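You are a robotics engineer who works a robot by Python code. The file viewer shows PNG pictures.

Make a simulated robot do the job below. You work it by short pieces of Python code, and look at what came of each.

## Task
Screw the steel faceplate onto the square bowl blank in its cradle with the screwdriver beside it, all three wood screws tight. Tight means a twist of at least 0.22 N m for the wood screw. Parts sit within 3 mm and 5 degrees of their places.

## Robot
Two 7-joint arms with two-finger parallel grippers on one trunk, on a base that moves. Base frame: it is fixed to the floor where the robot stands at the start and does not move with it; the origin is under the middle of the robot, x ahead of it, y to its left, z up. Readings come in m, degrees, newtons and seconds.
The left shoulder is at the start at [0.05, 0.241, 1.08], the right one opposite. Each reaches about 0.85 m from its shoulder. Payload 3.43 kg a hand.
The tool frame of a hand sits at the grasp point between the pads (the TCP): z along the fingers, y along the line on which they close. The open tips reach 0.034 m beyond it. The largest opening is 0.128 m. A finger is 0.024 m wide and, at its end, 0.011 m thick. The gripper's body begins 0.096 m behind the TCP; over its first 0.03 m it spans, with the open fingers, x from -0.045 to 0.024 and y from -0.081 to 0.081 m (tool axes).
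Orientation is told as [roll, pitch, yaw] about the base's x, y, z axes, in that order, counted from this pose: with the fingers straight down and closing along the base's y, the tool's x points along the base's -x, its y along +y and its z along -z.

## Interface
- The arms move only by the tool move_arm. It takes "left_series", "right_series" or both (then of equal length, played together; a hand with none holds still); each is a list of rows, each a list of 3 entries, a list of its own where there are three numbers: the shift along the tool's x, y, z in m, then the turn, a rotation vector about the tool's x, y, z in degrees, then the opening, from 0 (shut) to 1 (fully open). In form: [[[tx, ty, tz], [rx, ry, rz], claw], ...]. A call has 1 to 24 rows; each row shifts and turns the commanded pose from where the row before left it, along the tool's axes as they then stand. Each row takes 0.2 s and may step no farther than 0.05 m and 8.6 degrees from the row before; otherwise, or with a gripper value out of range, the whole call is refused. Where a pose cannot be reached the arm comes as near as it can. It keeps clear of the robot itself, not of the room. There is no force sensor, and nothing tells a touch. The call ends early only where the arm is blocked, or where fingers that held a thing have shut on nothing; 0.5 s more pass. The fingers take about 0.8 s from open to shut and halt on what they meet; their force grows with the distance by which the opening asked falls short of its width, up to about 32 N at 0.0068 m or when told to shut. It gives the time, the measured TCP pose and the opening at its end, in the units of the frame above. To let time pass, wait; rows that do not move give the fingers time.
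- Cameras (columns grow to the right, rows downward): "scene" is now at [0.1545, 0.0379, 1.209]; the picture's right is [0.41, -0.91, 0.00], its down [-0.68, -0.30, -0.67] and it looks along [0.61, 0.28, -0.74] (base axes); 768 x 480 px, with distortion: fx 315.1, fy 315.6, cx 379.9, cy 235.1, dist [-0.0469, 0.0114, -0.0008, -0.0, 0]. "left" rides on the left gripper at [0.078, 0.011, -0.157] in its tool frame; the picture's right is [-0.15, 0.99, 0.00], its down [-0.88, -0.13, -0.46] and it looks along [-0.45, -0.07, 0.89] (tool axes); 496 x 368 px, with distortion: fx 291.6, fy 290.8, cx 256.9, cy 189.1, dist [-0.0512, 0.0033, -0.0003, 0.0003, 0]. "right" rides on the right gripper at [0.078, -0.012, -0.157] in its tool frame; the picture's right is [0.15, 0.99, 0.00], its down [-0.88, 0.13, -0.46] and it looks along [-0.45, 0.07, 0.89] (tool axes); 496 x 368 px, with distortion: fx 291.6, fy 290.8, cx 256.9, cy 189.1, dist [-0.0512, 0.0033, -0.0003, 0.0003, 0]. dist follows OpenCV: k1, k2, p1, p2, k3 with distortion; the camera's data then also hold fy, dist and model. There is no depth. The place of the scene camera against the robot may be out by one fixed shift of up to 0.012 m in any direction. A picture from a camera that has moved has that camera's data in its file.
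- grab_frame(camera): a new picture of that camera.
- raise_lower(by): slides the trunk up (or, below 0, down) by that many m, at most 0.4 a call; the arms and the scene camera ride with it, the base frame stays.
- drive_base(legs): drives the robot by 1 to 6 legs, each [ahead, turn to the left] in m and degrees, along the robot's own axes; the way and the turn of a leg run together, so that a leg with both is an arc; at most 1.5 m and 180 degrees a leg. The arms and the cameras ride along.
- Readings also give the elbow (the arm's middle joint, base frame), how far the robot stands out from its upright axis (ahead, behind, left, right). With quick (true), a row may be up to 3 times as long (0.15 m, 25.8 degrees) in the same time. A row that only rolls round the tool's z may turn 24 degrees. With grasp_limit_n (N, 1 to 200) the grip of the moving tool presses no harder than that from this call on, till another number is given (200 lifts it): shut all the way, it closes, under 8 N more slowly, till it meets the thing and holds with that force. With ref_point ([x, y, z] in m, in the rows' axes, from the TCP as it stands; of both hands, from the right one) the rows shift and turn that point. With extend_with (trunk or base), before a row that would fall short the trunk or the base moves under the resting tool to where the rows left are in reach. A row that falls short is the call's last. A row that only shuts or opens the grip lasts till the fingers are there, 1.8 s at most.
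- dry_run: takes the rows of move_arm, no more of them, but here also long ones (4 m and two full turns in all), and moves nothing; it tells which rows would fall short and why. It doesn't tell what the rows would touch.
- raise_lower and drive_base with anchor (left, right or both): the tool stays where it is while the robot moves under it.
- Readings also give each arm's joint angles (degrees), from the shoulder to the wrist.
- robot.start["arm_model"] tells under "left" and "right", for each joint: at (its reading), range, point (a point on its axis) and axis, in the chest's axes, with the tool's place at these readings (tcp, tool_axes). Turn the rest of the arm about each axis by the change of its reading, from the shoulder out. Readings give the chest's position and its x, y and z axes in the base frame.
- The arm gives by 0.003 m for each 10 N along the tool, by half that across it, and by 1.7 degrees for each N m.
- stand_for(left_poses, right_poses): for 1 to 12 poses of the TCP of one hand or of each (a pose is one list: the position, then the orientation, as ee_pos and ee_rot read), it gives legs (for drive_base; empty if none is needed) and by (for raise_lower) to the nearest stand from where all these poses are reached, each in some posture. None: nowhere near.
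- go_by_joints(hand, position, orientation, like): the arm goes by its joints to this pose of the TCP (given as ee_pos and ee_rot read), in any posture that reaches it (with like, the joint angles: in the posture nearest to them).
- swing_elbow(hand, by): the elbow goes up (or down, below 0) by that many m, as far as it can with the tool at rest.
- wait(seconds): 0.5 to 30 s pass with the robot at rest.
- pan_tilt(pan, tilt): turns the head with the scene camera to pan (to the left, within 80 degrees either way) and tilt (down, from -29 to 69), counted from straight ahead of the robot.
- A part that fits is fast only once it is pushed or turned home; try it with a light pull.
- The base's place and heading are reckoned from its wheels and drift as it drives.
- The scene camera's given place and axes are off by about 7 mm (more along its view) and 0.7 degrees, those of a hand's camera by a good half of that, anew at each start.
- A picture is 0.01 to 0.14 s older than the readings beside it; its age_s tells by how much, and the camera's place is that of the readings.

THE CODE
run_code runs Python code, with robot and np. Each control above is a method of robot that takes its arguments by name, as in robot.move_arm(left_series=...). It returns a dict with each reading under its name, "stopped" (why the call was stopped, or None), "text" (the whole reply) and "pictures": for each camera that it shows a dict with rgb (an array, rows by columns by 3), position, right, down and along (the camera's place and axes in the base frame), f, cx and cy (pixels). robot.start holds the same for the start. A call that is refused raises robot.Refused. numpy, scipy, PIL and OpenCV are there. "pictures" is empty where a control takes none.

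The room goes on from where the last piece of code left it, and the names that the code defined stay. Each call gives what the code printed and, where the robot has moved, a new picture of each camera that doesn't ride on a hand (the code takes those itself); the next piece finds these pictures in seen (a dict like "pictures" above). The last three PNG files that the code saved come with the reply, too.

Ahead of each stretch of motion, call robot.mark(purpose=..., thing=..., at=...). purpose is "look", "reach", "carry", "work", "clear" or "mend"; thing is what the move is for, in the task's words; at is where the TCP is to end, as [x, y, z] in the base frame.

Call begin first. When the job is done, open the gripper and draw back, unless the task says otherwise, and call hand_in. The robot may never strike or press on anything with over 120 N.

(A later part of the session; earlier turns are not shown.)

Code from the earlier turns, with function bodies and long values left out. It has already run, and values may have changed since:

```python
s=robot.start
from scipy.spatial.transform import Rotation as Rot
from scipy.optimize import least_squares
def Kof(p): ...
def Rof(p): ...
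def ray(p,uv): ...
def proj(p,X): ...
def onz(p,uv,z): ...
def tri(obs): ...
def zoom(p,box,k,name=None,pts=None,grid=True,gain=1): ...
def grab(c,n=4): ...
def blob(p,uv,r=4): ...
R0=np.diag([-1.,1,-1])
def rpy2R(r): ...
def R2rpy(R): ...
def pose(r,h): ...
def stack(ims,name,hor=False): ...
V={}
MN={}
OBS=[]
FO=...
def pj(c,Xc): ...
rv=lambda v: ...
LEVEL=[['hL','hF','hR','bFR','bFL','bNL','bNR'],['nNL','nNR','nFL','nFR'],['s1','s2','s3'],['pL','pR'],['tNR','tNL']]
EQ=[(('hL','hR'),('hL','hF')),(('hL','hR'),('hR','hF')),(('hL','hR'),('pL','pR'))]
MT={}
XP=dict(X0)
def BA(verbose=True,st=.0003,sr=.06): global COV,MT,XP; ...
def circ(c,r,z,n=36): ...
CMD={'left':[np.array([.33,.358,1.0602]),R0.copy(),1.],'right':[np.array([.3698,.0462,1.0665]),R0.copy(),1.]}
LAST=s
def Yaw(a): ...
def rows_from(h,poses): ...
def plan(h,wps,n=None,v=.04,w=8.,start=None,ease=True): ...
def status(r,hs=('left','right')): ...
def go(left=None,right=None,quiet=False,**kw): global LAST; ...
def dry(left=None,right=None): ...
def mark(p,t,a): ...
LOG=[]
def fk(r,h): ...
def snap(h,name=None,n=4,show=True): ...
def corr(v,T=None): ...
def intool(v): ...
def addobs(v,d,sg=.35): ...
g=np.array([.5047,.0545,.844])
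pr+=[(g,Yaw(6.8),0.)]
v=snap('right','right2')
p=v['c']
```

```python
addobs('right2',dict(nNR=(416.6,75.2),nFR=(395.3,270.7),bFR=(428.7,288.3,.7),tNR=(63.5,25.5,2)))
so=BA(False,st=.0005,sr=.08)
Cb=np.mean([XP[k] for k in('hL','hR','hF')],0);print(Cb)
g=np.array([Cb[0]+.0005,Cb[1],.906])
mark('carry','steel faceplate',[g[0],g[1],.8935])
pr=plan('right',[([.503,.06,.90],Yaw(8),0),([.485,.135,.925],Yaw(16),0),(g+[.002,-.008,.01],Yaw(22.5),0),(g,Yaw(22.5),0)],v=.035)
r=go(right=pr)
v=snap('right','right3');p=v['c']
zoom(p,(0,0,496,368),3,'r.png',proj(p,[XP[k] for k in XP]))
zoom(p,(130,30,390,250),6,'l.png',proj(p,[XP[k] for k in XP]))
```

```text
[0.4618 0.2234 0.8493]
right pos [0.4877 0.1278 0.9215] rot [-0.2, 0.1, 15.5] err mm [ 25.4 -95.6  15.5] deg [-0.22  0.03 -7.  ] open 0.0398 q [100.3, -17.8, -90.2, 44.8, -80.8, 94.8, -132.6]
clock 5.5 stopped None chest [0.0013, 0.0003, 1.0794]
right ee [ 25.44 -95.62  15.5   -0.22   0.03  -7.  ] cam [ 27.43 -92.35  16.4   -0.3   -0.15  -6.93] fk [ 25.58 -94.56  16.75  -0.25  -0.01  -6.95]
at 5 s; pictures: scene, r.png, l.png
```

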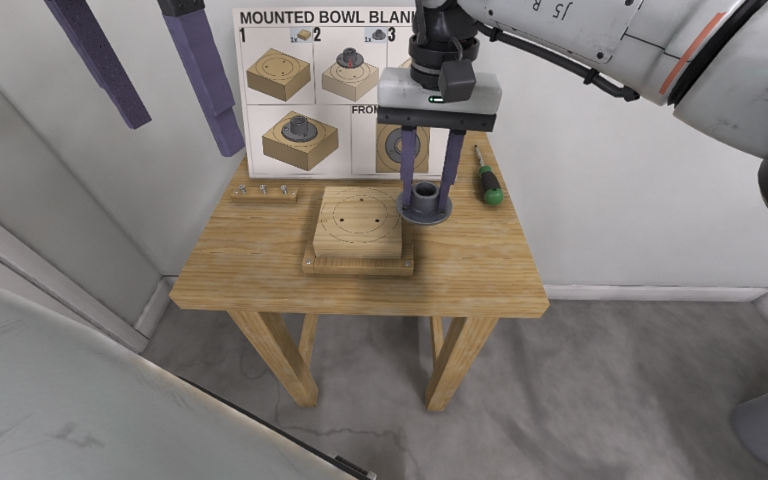

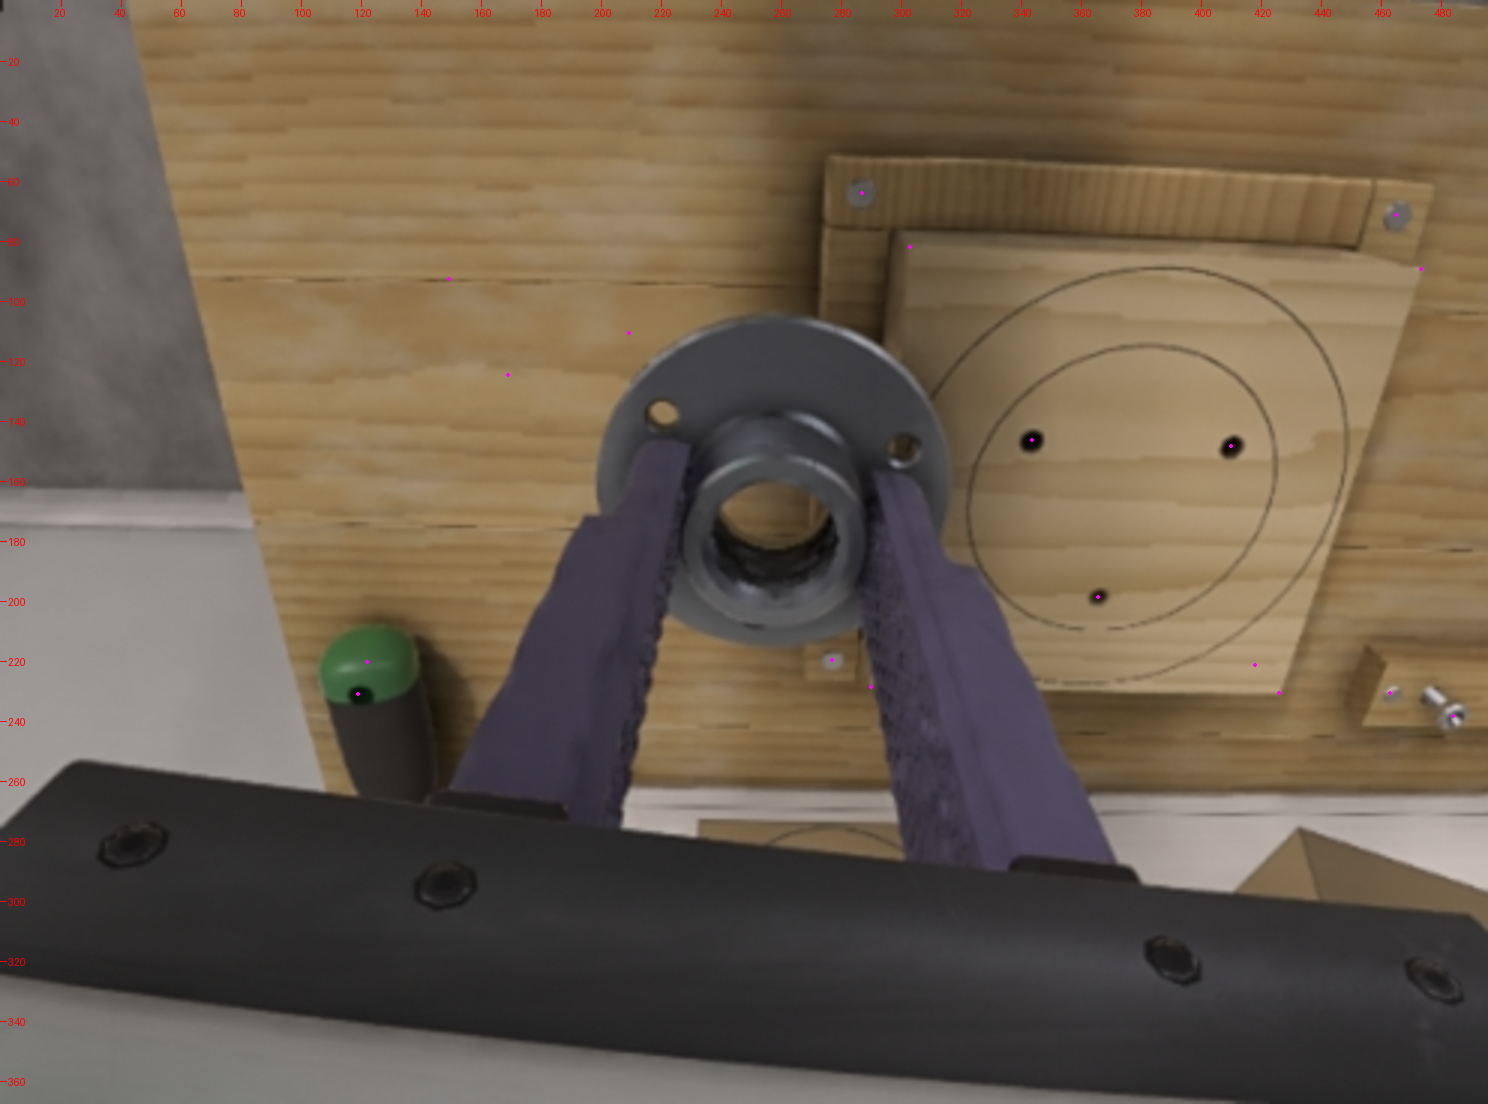

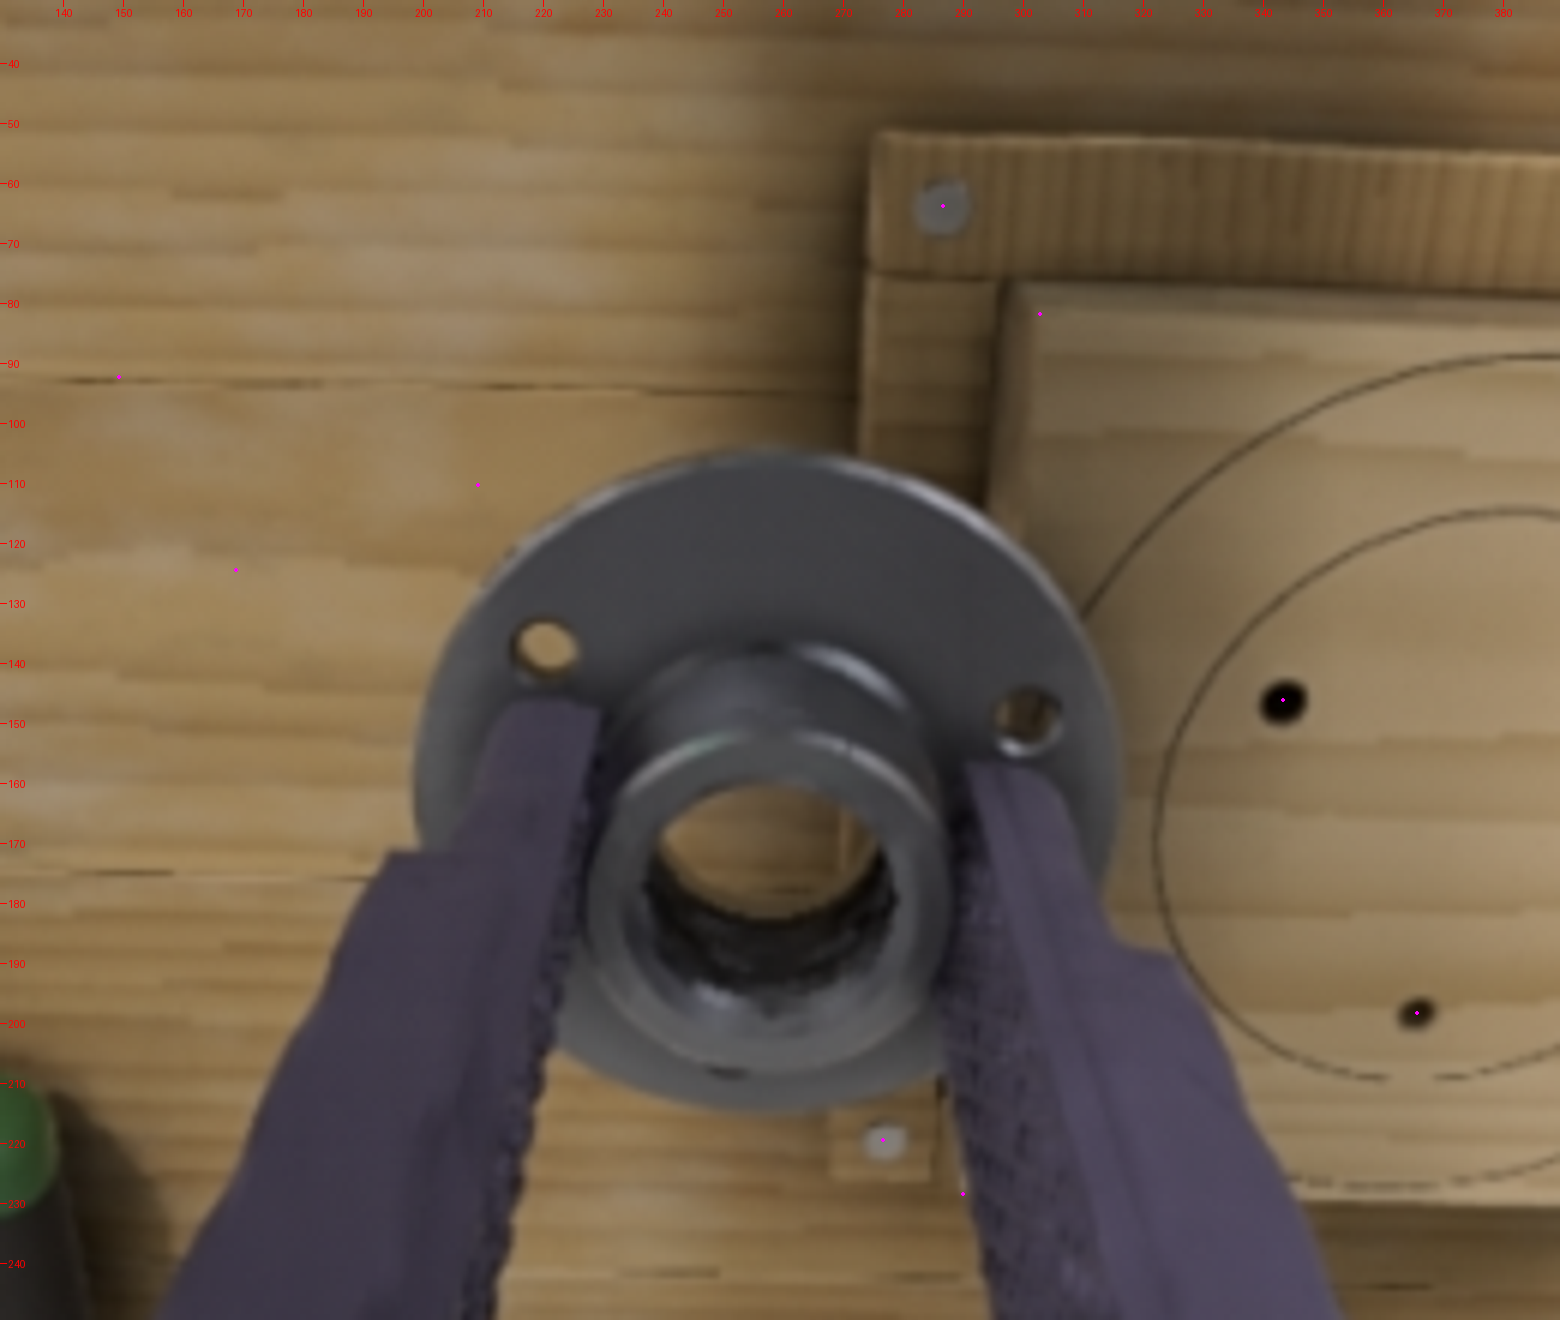

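```python
print(r['text']); print([k for k in r])
t,R=pose(r,'right'); CMD['right']=[v['t'].copy(),v['R'].copy(),0.]
pr=plan('right',[(g+[.002,-.008,.01],Yaw(22.5),0),(g-[0,0,.012],Yaw(22.5),0)],v=.035)
d=dry(right=pr)
print(robot.stand_for(right_poses=[[.462,.223,.893,0,0,22.5],[.66,.05,.835,0,0,22.5]],left_poses=[[.462,.223,1.05,0,0,22.5],[.456,.471,.85,0,0,22.5],[.457,.19,.89,0,0,-30]])['text'])
```

```text
clock: 5.5
left_ee_pos: [0.3303, 0.3576, 1.0601]
left_ee_rot: [0.0, -0.1, -0.1]
left_opening: 0.1281
left_joint angles: [1.1, 123.9, 21.2, 112.4, 129.6, -94.7, 30.3]
left_elbow: [0.0661, 0.4952, 1.2597]
right_ee_pos: [0.4877, 0.1278, 0.9215]
right_ee_rot: [-0.2, 0.1, 15.5]
right_opening: 0.0398
right_joint angles: [100.3, -17.8, -90.2, 44.8, -80.8, 94.8, -132.6]
right_elbow: [0.3352, -0.1302, 1.1338]
right hand out of reach, approached as far as the arm can: row 5 (row 5: the arm would meet the robot's body; short by 0.02 m and 2.0 degrees)
right joints allow a turn about the tool's z of: [0.0, -40.0]
trunk travel left (down, up): [-0.251, 0.15]
robot x, y, heading: [-0.0022, 0.0003, -0.1]
stands out: [0.536, 0.28, 0.569, 0.305]
chest position: [0.0013, 0.0003, 1.0794]
chest axes: [[1.0, -0.0001, -0.0004], [0.0001, 1.0, 0.0002], [0.0004, -0.0002, 1.0]]
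head pan, tilt: [24.2, 47.7]
['stopped', 'text', 'clock', 'left_ee_pos', 'left_ee_rot', 'left_opening', 'left_joint angles', 'left_elbow', 'right_ee_pos', 'right_ee_rot', 'right_opening', 'right_joint angles', 'right_elbow', 'right hand out of reach, approached as far as the arm can', "right joints allow a turn about the tool's z of", 'trunk travel left (down, up)', 'robot x, y, heading', 'stands out', 'chest position', 'chest axes', 'head pan, tilt', 'pictures']
right hand would fall short: row 1, 2, 3, 4, 5 (row 1: the arm would meet the robot's body; short by 0.022 m and 1.0 degrees; no clear posture reaches the last pose from here; it does with the tool turned by [28.0, -11.0, 0.0] degrees about the base axes; with extend_with the robot looks for a place from which the rows are in reach)
legs: [[0.15, 0.0], [0.0, 15.0]]
by: 0.0
at 5 s; pictures: scene
```

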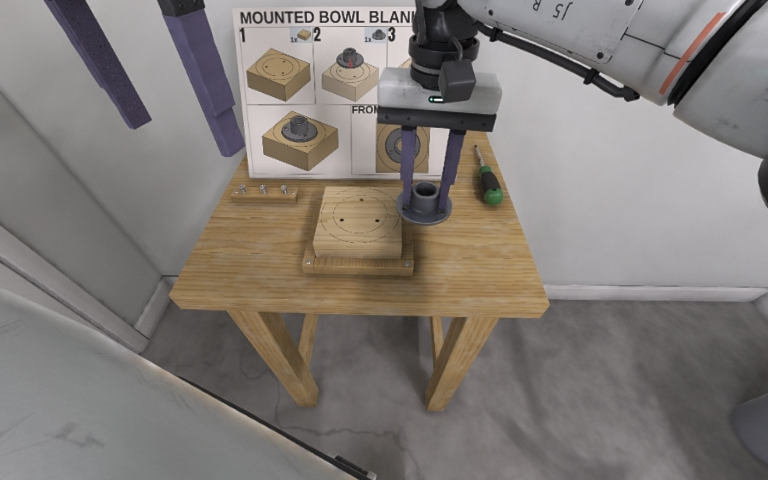

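```python
B=rv([0,0,22.7])
Sc,Lc,Rc=V['scene0']['c'],V['left0']['c'],V['right0']['c']
print('legs',onz(Sc,(305,405),0)@B,onz(Sc,(436,411),0)@B,'corner',onz(Sc,(170,298),0)@B,onz(Sc,(145,340),0)@B,'bin',onz(Sc,(740,440),.2)@B)
print('wheels',onz(Lc,(60,57),.08),onz(Lc,(160,37),.08),onz(Rc,(305,8),.08))
def tow(p): return (B@np.array(p)).tolist()
print(robot.stand_for(right_poses=[[.462,.223,.893,0,0,22.5]])['text'])
print(robot.stand_for(right_poses=[[.69,.06,.835,0,0,22.5]])['text'])
for k in XP: print(k,XP[k]@B)
```

```text
legs [0.4286 0.2592 0.    ] [ 0.4222 -0.1959  0.    ] corner [0.8347 0.941  0.    ] [0.6391 0.9536 0.    ] bin [ 0.3122 -1.0024  0.2   ]
wheels [ 0.1761 -0.3437  0.08  ] [0.1781 0.0403 0.08  ] [0.1634 0.1815 0.08  ]
legs: [[0.0, 63.4], [0.1677, 0.0], [0.0, -63.4]]
by: 0.0
legs: [[0.0, 26.6], [0.1677, 0.0], [0.0, -11.6]]
by: 0.0
hL [0.4963 0.0557 0.8493]
hF [0.5441 0.0279 0.8492]
hR [0.4962 0.0002 0.8493]
nNL [0.4371 0.1031 0.8188]
nNR [ 0.4373 -0.0471  0.8187]
nFL [0.587  0.1032 0.8188]
nFR [ 0.5879 -0.0473  0.8188]
s1 [0.6027 0.1782 0.8265]
s2 [0.6025 0.2182 0.8265]
s3 [0.6027 0.2582 0.8265]
rn [0.6028 0.1631 0.8123]
bFR [ 0.5778 -0.0371  0.8493]
bFL [0.5777 0.0932 0.8493]
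bNL [0.4476 0.0933 0.8493]
bNR [ 0.4475 -0.0373  0.8493]
pL [ 0.4796 -0.1142  0.8045]
pR [ 0.4644 -0.1677  0.8045]
hub [ 0.4868 -0.1453  0.8301]
sdhole [ 0.5973 -0.2088  0.8325]
sdball [ 0.5917 -0.2094  0.8213]
tNR [ 0.3824 -0.2514  0.7987]
tNL [0.3838 0.3076 0.7987]
at 5 s; pictures: scene
```

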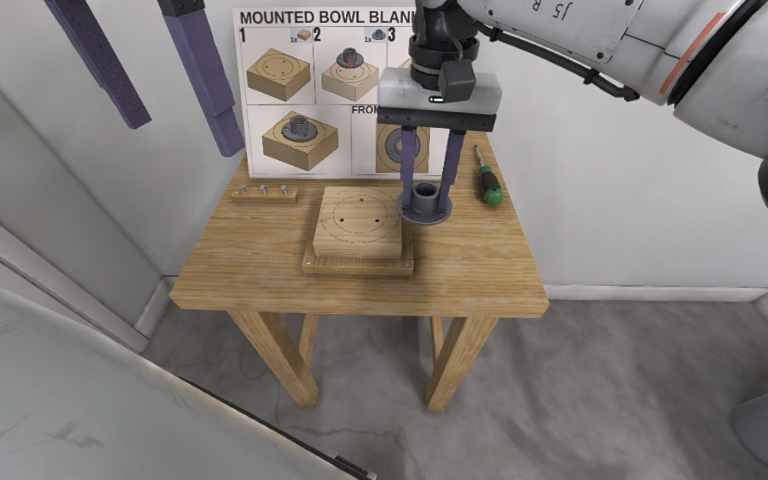

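```python
p=V['right3']['c']; V['right3']['t'],V['right3']['R']=V['right3']['camp']
addobs('right3',dict(hR=blob(p,(343.4,146.6),7),hL=blob(p,(410,148.5),7),hF=blob(p,(365.5,198.3),6),nNR=(286.4,64),nFR=(277,219.8),nNL=(465,71.6,.5),bFL=(425.7,230.4,.7),bNL=(473,88.5,.8),sdhole=(119.7,231.2,.6),s1=(483.8,238,.7),rn=(463.5,230.5,.6)))
so=BA(True,st=.0005,sr=.08)
def test(ahead,turn):
    a=np.radians(turn);o=np.array([np.sin(a),1-np.cos(a),0])*ahead/a;Q=rv([0,0,turn])
    def f(p,R): return [float(x) for x in np.r_[Q.T@(B@np.array(p)-o),R2rpy(Q.T@B@R)]]
    RH=np.array([[0,0,1],[1,0,0],[0,1,0.]]).T
    rp=[f([.512,.028,.893],R0),f([.66,-.21,.835],R0),f([.512,.0,1.02],RH),f([.512,-.05,.93],RH)]
    lp=[f([.603,.258,.85],R0),f([.603,.178,.85],R0),f([.496,0,.9],Yaw(60)),f([.544,.028,.9],R0),f([.544,.028,1.07],R0),f([.496,0,1.07],R0)]
    print(ahead,turn,robot.stand_for(right_poses=rp,left_poses=lp)['text'])
for a in[(.06,22.7),(.08,22.7),(.1,22.7),(.1,18),(.1,27),(.12,22.7)]: test(*a)
```

```text
scene0 bNR [-0.0526  1.2987]
right0 tNR [-1.3699  4.0333]
scene0 right0 1 -1 [ 0.1778 -1.2885]
cost 33.0110133145889 n 141 finger [0.0115 0.0648 0.0339]
scene [-9.41 12.08  2.75 -0.11 -0.29  0.07] [1.09 1.15 0.96 0.16 0.14 0.12]
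left [ 2.45 -1.42 -1.03  0.16 -0.1   0.36] [0.74 0.66 0.9  0.16 0.18 0.11]
right [-0.24 -2.77  3.58 -0.12  0.08  0.04] [0.52 0.56 0.87 0.14 0.12 0.1 ]
bFL [0.4974 0.3093 0.8492] [0.8 0.8 1. ]
bFR [0.5479 0.1892 0.8492] [0.8 0.6 1. ]
bNL [0.3771 0.2591 0.8492] [0.6 0.7 1. ]
bNR [0.4275 0.1387 0.8492] [0.6 0.6 1. ]
hF [0.4916 0.2363 0.849 ] [0.6 0.5 1. ]
hL [0.4368 0.2434 0.8492] [0.5 0.5 1. ]
hR [0.4581 0.1922 0.8492] [0.5 0.5 1. ]
hub [0.5056 0.0542 0.83  ] [1.1 0.5 2.4]
nFL [0.5022 0.3223 0.8185] [0.9 0.7 1.1]
nFR [0.5613 0.184  0.8185] [0.8 0.6 1.1]
nNL [0.3638 0.2644 0.8186] [0.6 0.6 1.1]
nNR [0.422  0.1257 0.8185] [0.5 0.4 1.1]
pL [0.487  0.0801 0.8044] [0.7 0.4 1.4]
pR [0.4935 0.0248 0.8044] [0.7 0.5 1.4]
rn [0.4931 0.3835 0.8129] [1.  1.2 1.6]
s1 [0.4876 0.3976 0.8265] [1.  1.1 1.4]
s2 [0.4721 0.4345 0.8264] [1.1 1.2 1.4]
s3 [0.4566 0.4715 0.8264] [1.2 1.3 1.4]
sdball [0.6275 0.0355 0.821 ] [5.6 0.9 5.5]
sdhole [0.6343 0.0383 0.8302] [2.7 0.7 3. ]
tNL [0.2355 0.4323 0.7986] [1.9 2.6 3.3]
tNR [ 0.4501 -0.084   0.7986] [1.1 1.9 3.3]
code14:9: UserWarning: Gimbal lock detected. Setting third angle to zero since it is not possible to uniquely determine all angles.
  rp=[f([.512,.028,.893],R0),f([.66,-.21,.835],R0),f([.512,.0,1.02],RH),f([.512,-.05,.93],RH)]
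0.06 22.7 legs: [[0.15, 0.0]]
by: 0.0
0.08 22.7 legs: [[0.15, 0.0]]
by: 0.0
0.1 22.7 legs: [[0.0, -45.0], [0.1061, 0.0], [0.0, 45.0]]
by: -0.1
0.1 18 legs: [[0.075, 0.0]]
by: 0.1
0.1 27 legs: [[0.0, -45.0], [0.1061, 0.0], [0.0, 45.0]]
by: 0.1
0.12 22.7 legs: [[0.0, -45.0], [0.1061, 0.0], [0.0, 45.0]]
by: 0.0
at 5 s; pictures: scene
```

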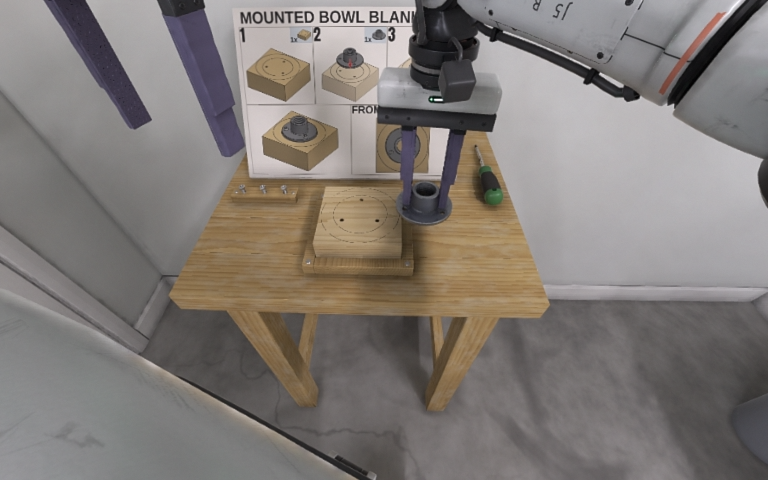

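```python
import warnings; warnings.filterwarnings('ignore')
RH=np.array([[0,0,1],[1,0,0],[0,1,0.]]).T
def test(ahead,turn):
    a=np.radians(turn);o=np.array([np.sin(a),1-np.cos(a),0])*ahead/a;Q=rv([0,0,turn])
    def f(p,R): return [float(x) for x in np.r_[Q.T@(B@np.array(p)-o),R2rpy(Q.T@B@R)]]
    rp=[f([.512,.028,.893],R0),f([.66,-.21,.835],R0),f([.512,.0,1.02],RH),f([.512,.0,1.02],rv([0,0,-25])@RH),f([.512,-.05,.93],rv([0,0,-25])@RH)]
    lp=[f([.603,.258,.85],R0),f([.603,.178,.85],R0),f([.496,0,.9],Yaw(60)),f([.544,.028,.9],R0),f([.544,.028,1.07],R0),f([.496,0,1.07],R0)]
    ok=lambda r:(r['legs']==[] and r['by']==0) or (r['legs'],r['by'])
    print(ahead,turn,'R',[ok(robot.stand_for(right_poses=[q])) for q in rp],'\n   L',[ok(robot.stand_for(left_poses=[q])) for q in lp])
for a in[(.1,22.7),(.12,22.7),(.14,22.7)]: test(*a)
```

```text
0.1 22.7 R [True, ([[0.075, 0.0]], 0.0), True, True, True] 
   L [True, ([[0.0, -90.0], [0.075, 0.0], [0.0, 90.0]], 0.0), ([], 0.1), ([[0.0, -15.0]], 0.0), ([[0.0, -45.0], [0.1061, 0.0], [0.0, 45.0]], 0.0), ([[0.0, -45.0], [0.1061, 0.0], [0.0, 45.0]], 0.0)]
0.12 22.7 R [True, True, True, True, True] 
   L [True, ([[0.075, 0.0]], 0.0), ([], 0.1), ([], 0.1), ([[0.0, -45.0], [0.1061, 0.0], [0.0, 45.0]], 0.0), ([[0.075, 0.0]], 0.0)]
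0.14 22.7 R [True, True, True, True, True] 
   L [True, ([[0.0, -90.0], [0.075, 0.0], [0.0, 90.0]], 0.0), ([], 0.1), ([], 0.1), ([[0.075, 0.0]], 0.0), ([[0.075, 0.0]], 0.0)]
at 5 s; pictures: scene
```

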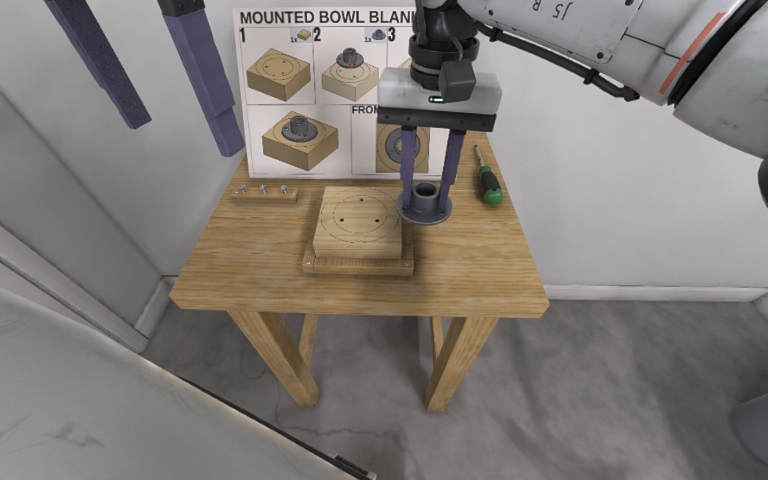

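```python
def test(ahead,turn):
    a=np.radians(turn);o=np.array([np.sin(a),1-np.cos(a),0])*ahead/a;Q=rv([0,0,turn])
    def f(p,R): return [float(x) for x in np.r_[Q.T@(B@np.array(p)-o),R2rpy(Q.T@B@R)]*[1,-1,1,-1,1,-1]]
    lp=[f([.603,.258,.85],R0),f([.603,.178,.85],R0),f([.496,0,.9],Yaw(60)),f([.544,.028,.9],R0),f([.544,.028,1.07],R0),f([.496,0,1.07],R0)]
    ok=lambda r:(r['legs']==[] and r['by']==0) or (r['legs'],r['by'])
    print(ahead,turn,[ok(robot.stand_for(right_poses=[q])) for q in lp])
for a in[(.1,22.7),(.12,22.7),(.12,21)]: test(*a)
```

```text
0.1 22.7 [True, True, True, True, ([], 0.1), True]
0.12 22.7 [True, True, True, True, True, True]
0.12 21 [True, True, True, True, True, True]
at 5 s; pictures: scene
```

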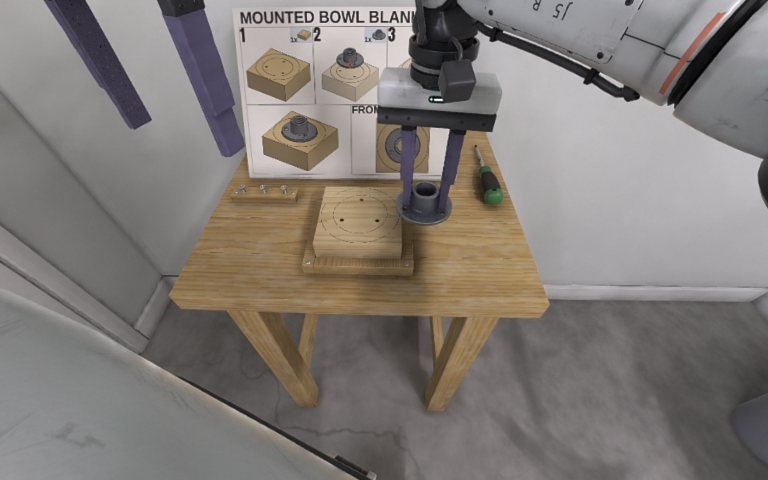

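```python
mark('carry','steel faceplate',[.462,.224,.8935])
r=robot.drive_base(legs=[[.12,22.5]],anchor='right'); print(r['text'])
if not r['stopped']:
    r=robot.pan_tilt(pan=5,tilt=50); print(r['text'])
LAST=r
p=grab('right');zoom(p,(0,0,496,368),3,'r.png')
p=grab('left');zoom(p,(0,0,496,368),3,'l.png')
```

```text
clock: 9.5
left_ee_pos: [0.2833, 0.481, 1.0603]
left_ee_rot: [-0.1, 0.1, 22.6]
left_opening: 0.1281
left_joint angles: [1.2, 123.7, 21.0, 112.4, 129.6, -94.8, 30.3]
left_elbow: [-0.0109, 0.5065, 1.2621]
right_ee_pos: [0.4866, 0.13, 0.9233]
right_ee_rot: [0.1, 0.2, 15.6]
right_opening: 0.0398
right_joint angles: [102.9, 22.4, -89.7, 106.9, -76.9, 91.5, -88.4]
right_elbow: [0.5583, -0.1615, 1.146]
trunk travel left (down, up): [-0.252, 0.149]
robot x, y, heading: [0.1151, 0.0241, 22.3]
stands out: [0.43, 0.28, 0.569, 0.393]
chest position: [0.1169, 0.024, 1.0801]
chest axes: [[0.9241, 0.3822, -0.0002], [-0.3822, 0.9241, 0.0001], [0.0002, 0.0, 1.0]]
head pan, tilt: [24.2, 47.7]
clock: 10.7
left_ee_pos: [0.2831, 0.481, 1.0602]
left_ee_rot: [-0.1, 0.1, 22.6]
left_opening: 0.1281
left_joint angles: [1.2, 123.6, 21.0, 112.4, 129.6, -94.8, 30.3]
left_elbow: [-0.0126, 0.5083, 1.2536]
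right_ee_pos: [0.4867, 0.1302, 0.9234]
right_ee_rot: [0.1, 0.3, 15.7]
right_opening: 0.0398
right_joint angles: [102.9, 22.4, -89.7, 106.8, -76.9, 91.5, -88.4]
right_elbow: [0.5544, -0.1628, 1.1505]
trunk travel left (down, up): [-0.252, 0.149]
robot x, y, heading: [0.1152, 0.0241, 22.3]
stands out: [0.43, 0.28, 0.569, 0.393]
chest position: [0.117, 0.0241, 1.0801]
chest axes: [[0.924, 0.3823, -0.0002], [-0.3823, 0.924, 0.0], [0.0002, 0.0001, 1.0]]
head pan, tilt: [5.1, 50.1]
at 11 s; pictures: scene, r.png, l.png
```

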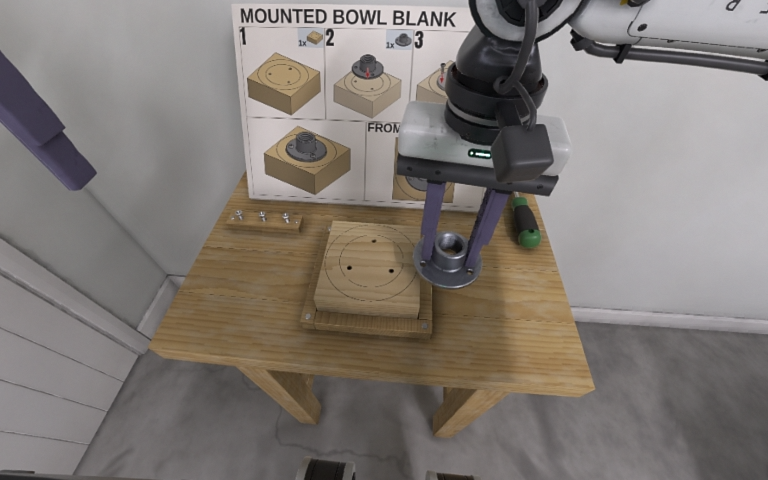

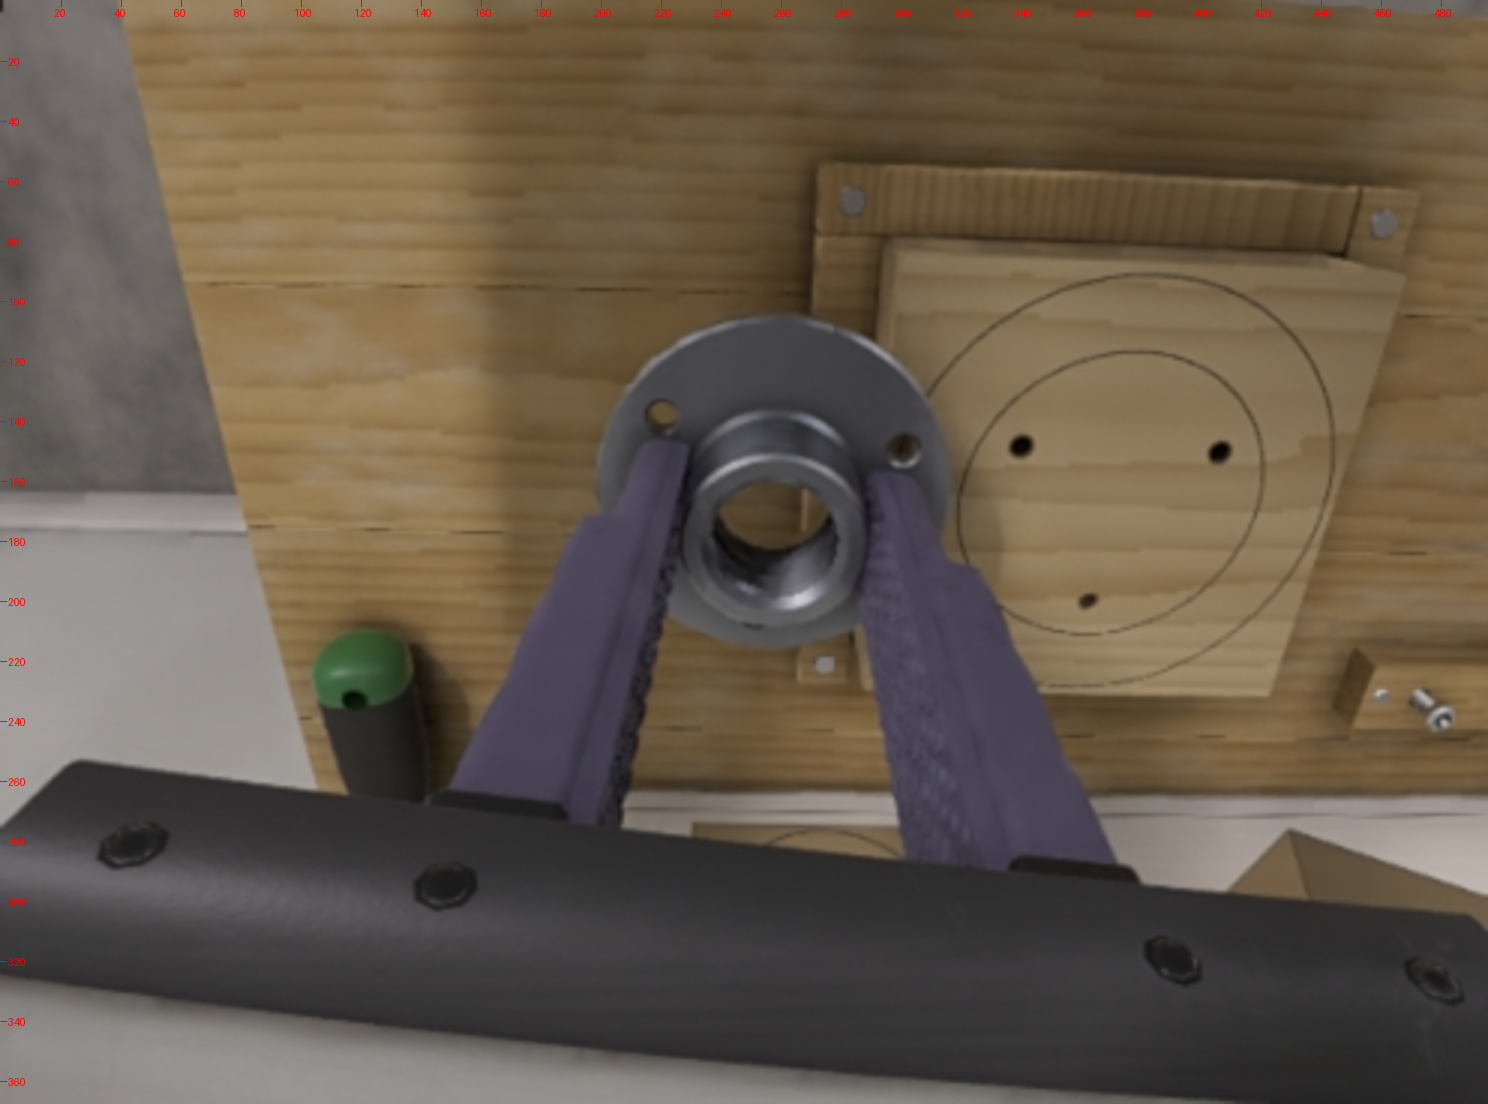

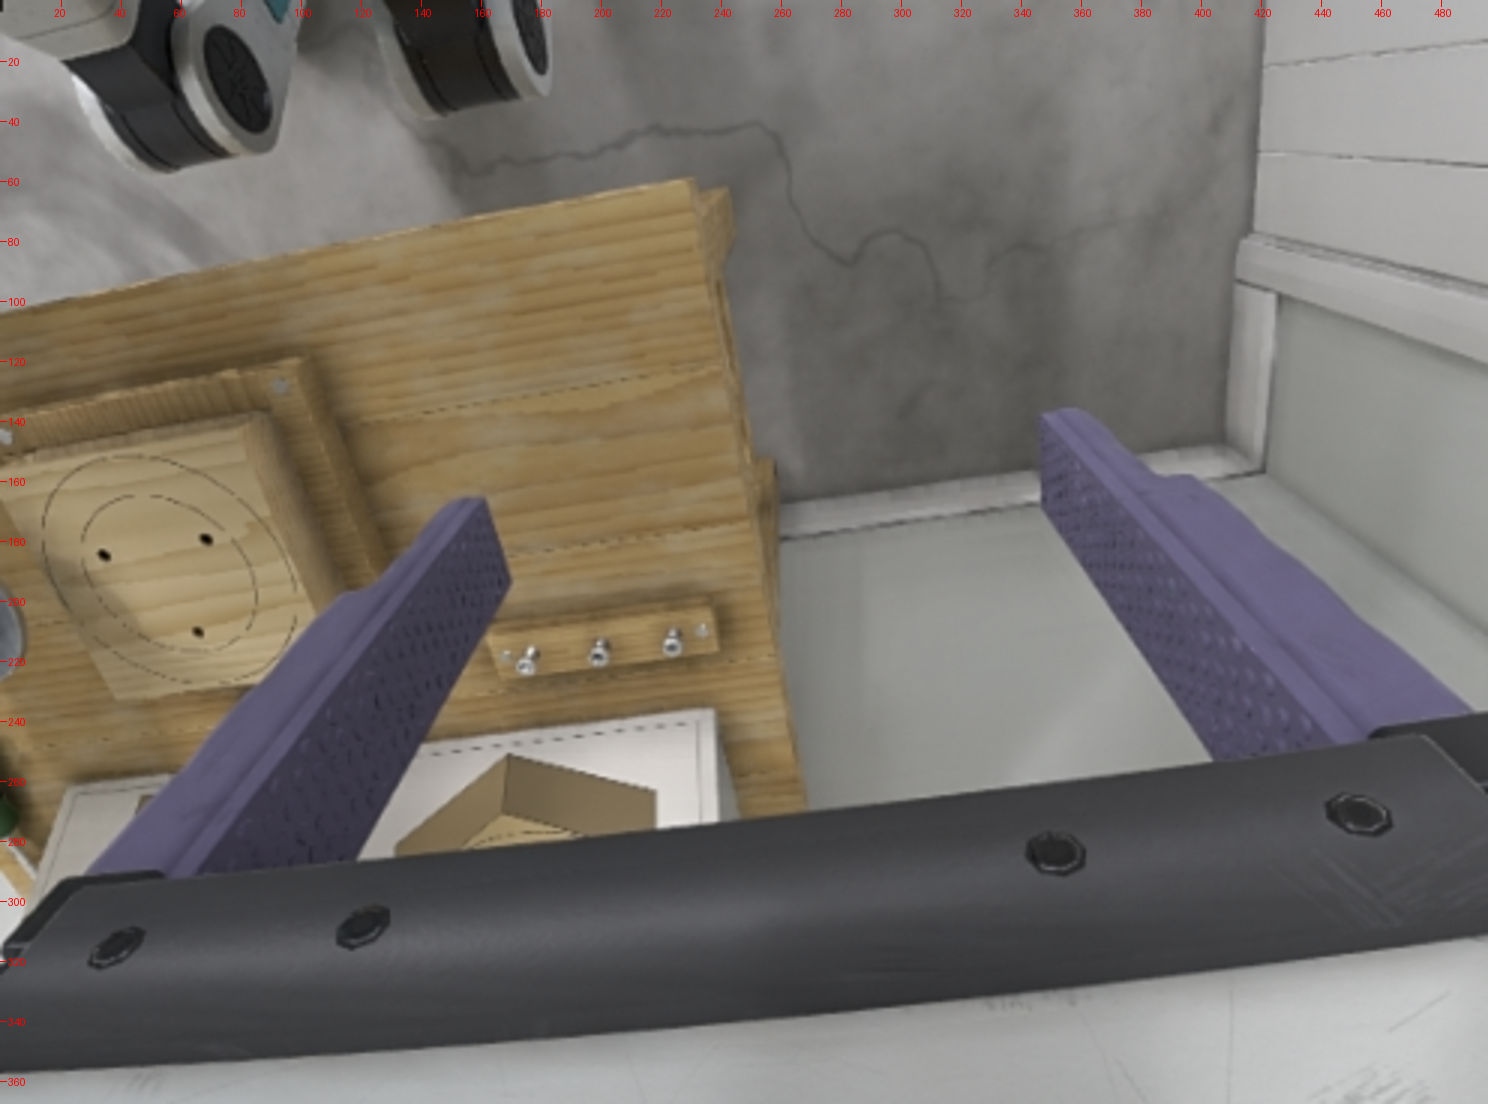

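```python
PRE=set(V)
def BA(verbose=True,st=.0005,sr=.08):
    global MT,XP,FG
    cams=['scene','left','right'];used={o[0] for o in OBS}|{o[0] for o in FO}|{o[1] for o in FO};vs=[v for v in V if v in used];ps=sorted({o[1] for o in OBS})
    nv=18+6*len(vs)
    def unpack(x):
        M={c:(MN[c][0]+MN[c][1]@x[6*i:6*i+3]*1e-3,MN[c][1]@rv(x[6*i+3:6*i+6])) for i,c in enumerate(cams)}
        T={v:(V[v]['t']+x[18+6*i:21+6*i]*1e-3,V[v]['R']@rv(x[21+6*i:24+6*i])) for i,v in enumerate(vs)}
        D=rv([0,0,x[-1]]);dt=np.array([x[-3],x[-2],0])*1e-3
        for v in PRE: T[v]=(D@T[v][0]+dt,D@T[v][1])
        C={v:(T[v][0]+T[v][1]@M[V[v]['cam']][0],T[v][1]@M[V[v]['cam']][1]) for v in vs}
        X={p:x[nv+3+3*i:nv+6+3*i]*1e-3 for i,p in enumerate(ps)}
        return M,T,C,X,x[nv:nv+3]*1e-3
    byv={v:[o for o in OBS if o[0]==v] for v in vs}
    def res(x,show=False):
        M,T,C,X,fg=unpack(x);r=[]
        for v,os_ in byv.items():
            if not os_: continue
            e=pj(V[v]['cam'],(np.array([X[o[1]] for o in os_])-C[v][0])@C[v][1])-np.array([o[2] for o in os_]);sg=np.array([o[3] for o in os_])[:,None]; r+=list((e/sg).ravel())
            if show:
                for o,ee in zip(os_,e):
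                    if np.abs(ee/o[3]).max()>2: print(v,o[1],ee)
        for v,hv,sx,sy,uv in FO:
            W=T[hv][0]+T[hv][1]@(fg*[sx,sy,1]); e=pj(V[v]['cam'],(W-C[v][0])@C[v][1])-uv; r+=list(e/.5)
            if show and np.abs(e).max()>1: print(v,hv,sx,sy,e)
        r+=list((fg-[.0115,.064,.034])/[.0007,.0005,.0005])
        for i,c in enumerate(cams): r+=list(x[6*i:6*i+3]/(9 if c=='scene' else 3))+list(x[6*i+3:6*i+6]/(.6 if c=='scene' else .35))
        for i,v in enumerate(vs): k=V[v].get('loose',1); r+=list(x[18+6*i:21+6*i]*1e-3/st/k)+list(x[21+6*i:24+6*i]/sr/k)
        r+=list(x[-3:]/[4,4,.6])
        for g in LEVEL:
            z=np.array([X[p][2] for p in g if p in X]); r+=list((z-z.mean())/.0002)
        for a,b in EQ:
            if all(q in X for q in a+b): r.append((np.linalg.norm(X[a[0]]-X[a[1]])-np.linalg.norm(X[b[0]]-X[b[1]]))/.0002)
        return np.array(r)
    x0=np.r_[np.zeros(nv),11.5,64,34,np.concatenate([XP[p] for p in ps])*1e3,0,0,0]
    so=least_squares(res,x0,method='lm'); so=least_squares(res,so.x,loss='soft_l1',f_scale=2,max_nfev=15); M,T,C,X,fg=unpack(so.x); res(so.x,verbose)
    sd=np.sqrt(np.diag(np.linalg.pinv(so.jac.T@so.jac)))
    MT=M; XP.update(X); FG=fg
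    for v in vs:
        p=dict(V[v]['pic']); p['position']=C[v][0]; p['right'],p['down'],p['along']=C[v][1].T; V[v]['c']=p; V[v]['T']=T[v]
    if verbose:
        print('cost',so.cost,'n',len(so.fun)-len(so.x),'finger',fg,'drift',so.x[-3:])
        for i,c in enumerate(cams): print(c,so.x[6*i:6*i+6].round(2),sd[6*i:6*i+6].round(2))
        for i,p in enumerate(ps): print(p,X[p],sd[nv+3+3*i:nv+6+3*i].round(1))
        for i,v in enumerate(vs): print(v,so.x[18+6*i:24+6*i].round(2))
    return so
fk0=fk
def fk(r,h):
    t,R=fk0(r,h);Q=np.array(r['chest axes']).T;return Q@(t-[0,0,1.08])+np.array(r['chest position']),Q@R
def resync(h,o=None): 
    t,R=pose(LAST,h);CMD[h]=[t,R,CMD[h][2] if o is None else o]
resync('left');resync('right')
vr=snap('right','right4');vl=snap('left','left1')
S1=grab('scene',6);V['scene1']=dict(cam='scene',t=np.array(S1['position']),R=Rof(S1),pic=S1,loose=5);V['scene1']['c']=corr(V['scene1'])
KEYS=[k for k in XP if k not in('pL','pR','hub')]
ov=lambda p:proj(p,[XP[k] for k in KEYS])
zoom(V['scene1']['c'],(215,190,555,345),5,'a.png',ov(V['scene1']['c']))
zoom(vl['c'],(0,110,250,245),7,'l.png',ov(vl['c']))
zoom(vr['c'],(190,45,496,255),6,'r.png',ov(vr['c']))
```

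```text
right ee [0. 0. 0. 0. 0. 0.] cam [ 0.34  0.96 -1.81 -0.1  -0.1  -0.3 ] fk [ 1.63 -0.03 -1.15 -0.05 -0.13 -0.21]
left ee [0. 0. 0. 0. 0. 0.] cam [ 0.54 -1.54  0.37 -0.06 -0.1  -0.09] fk [ 1.59  0.42 -0.65 -0.05  0.01 -0.  ]
at 11 s; pictures: a.png, l.png, r.png
```

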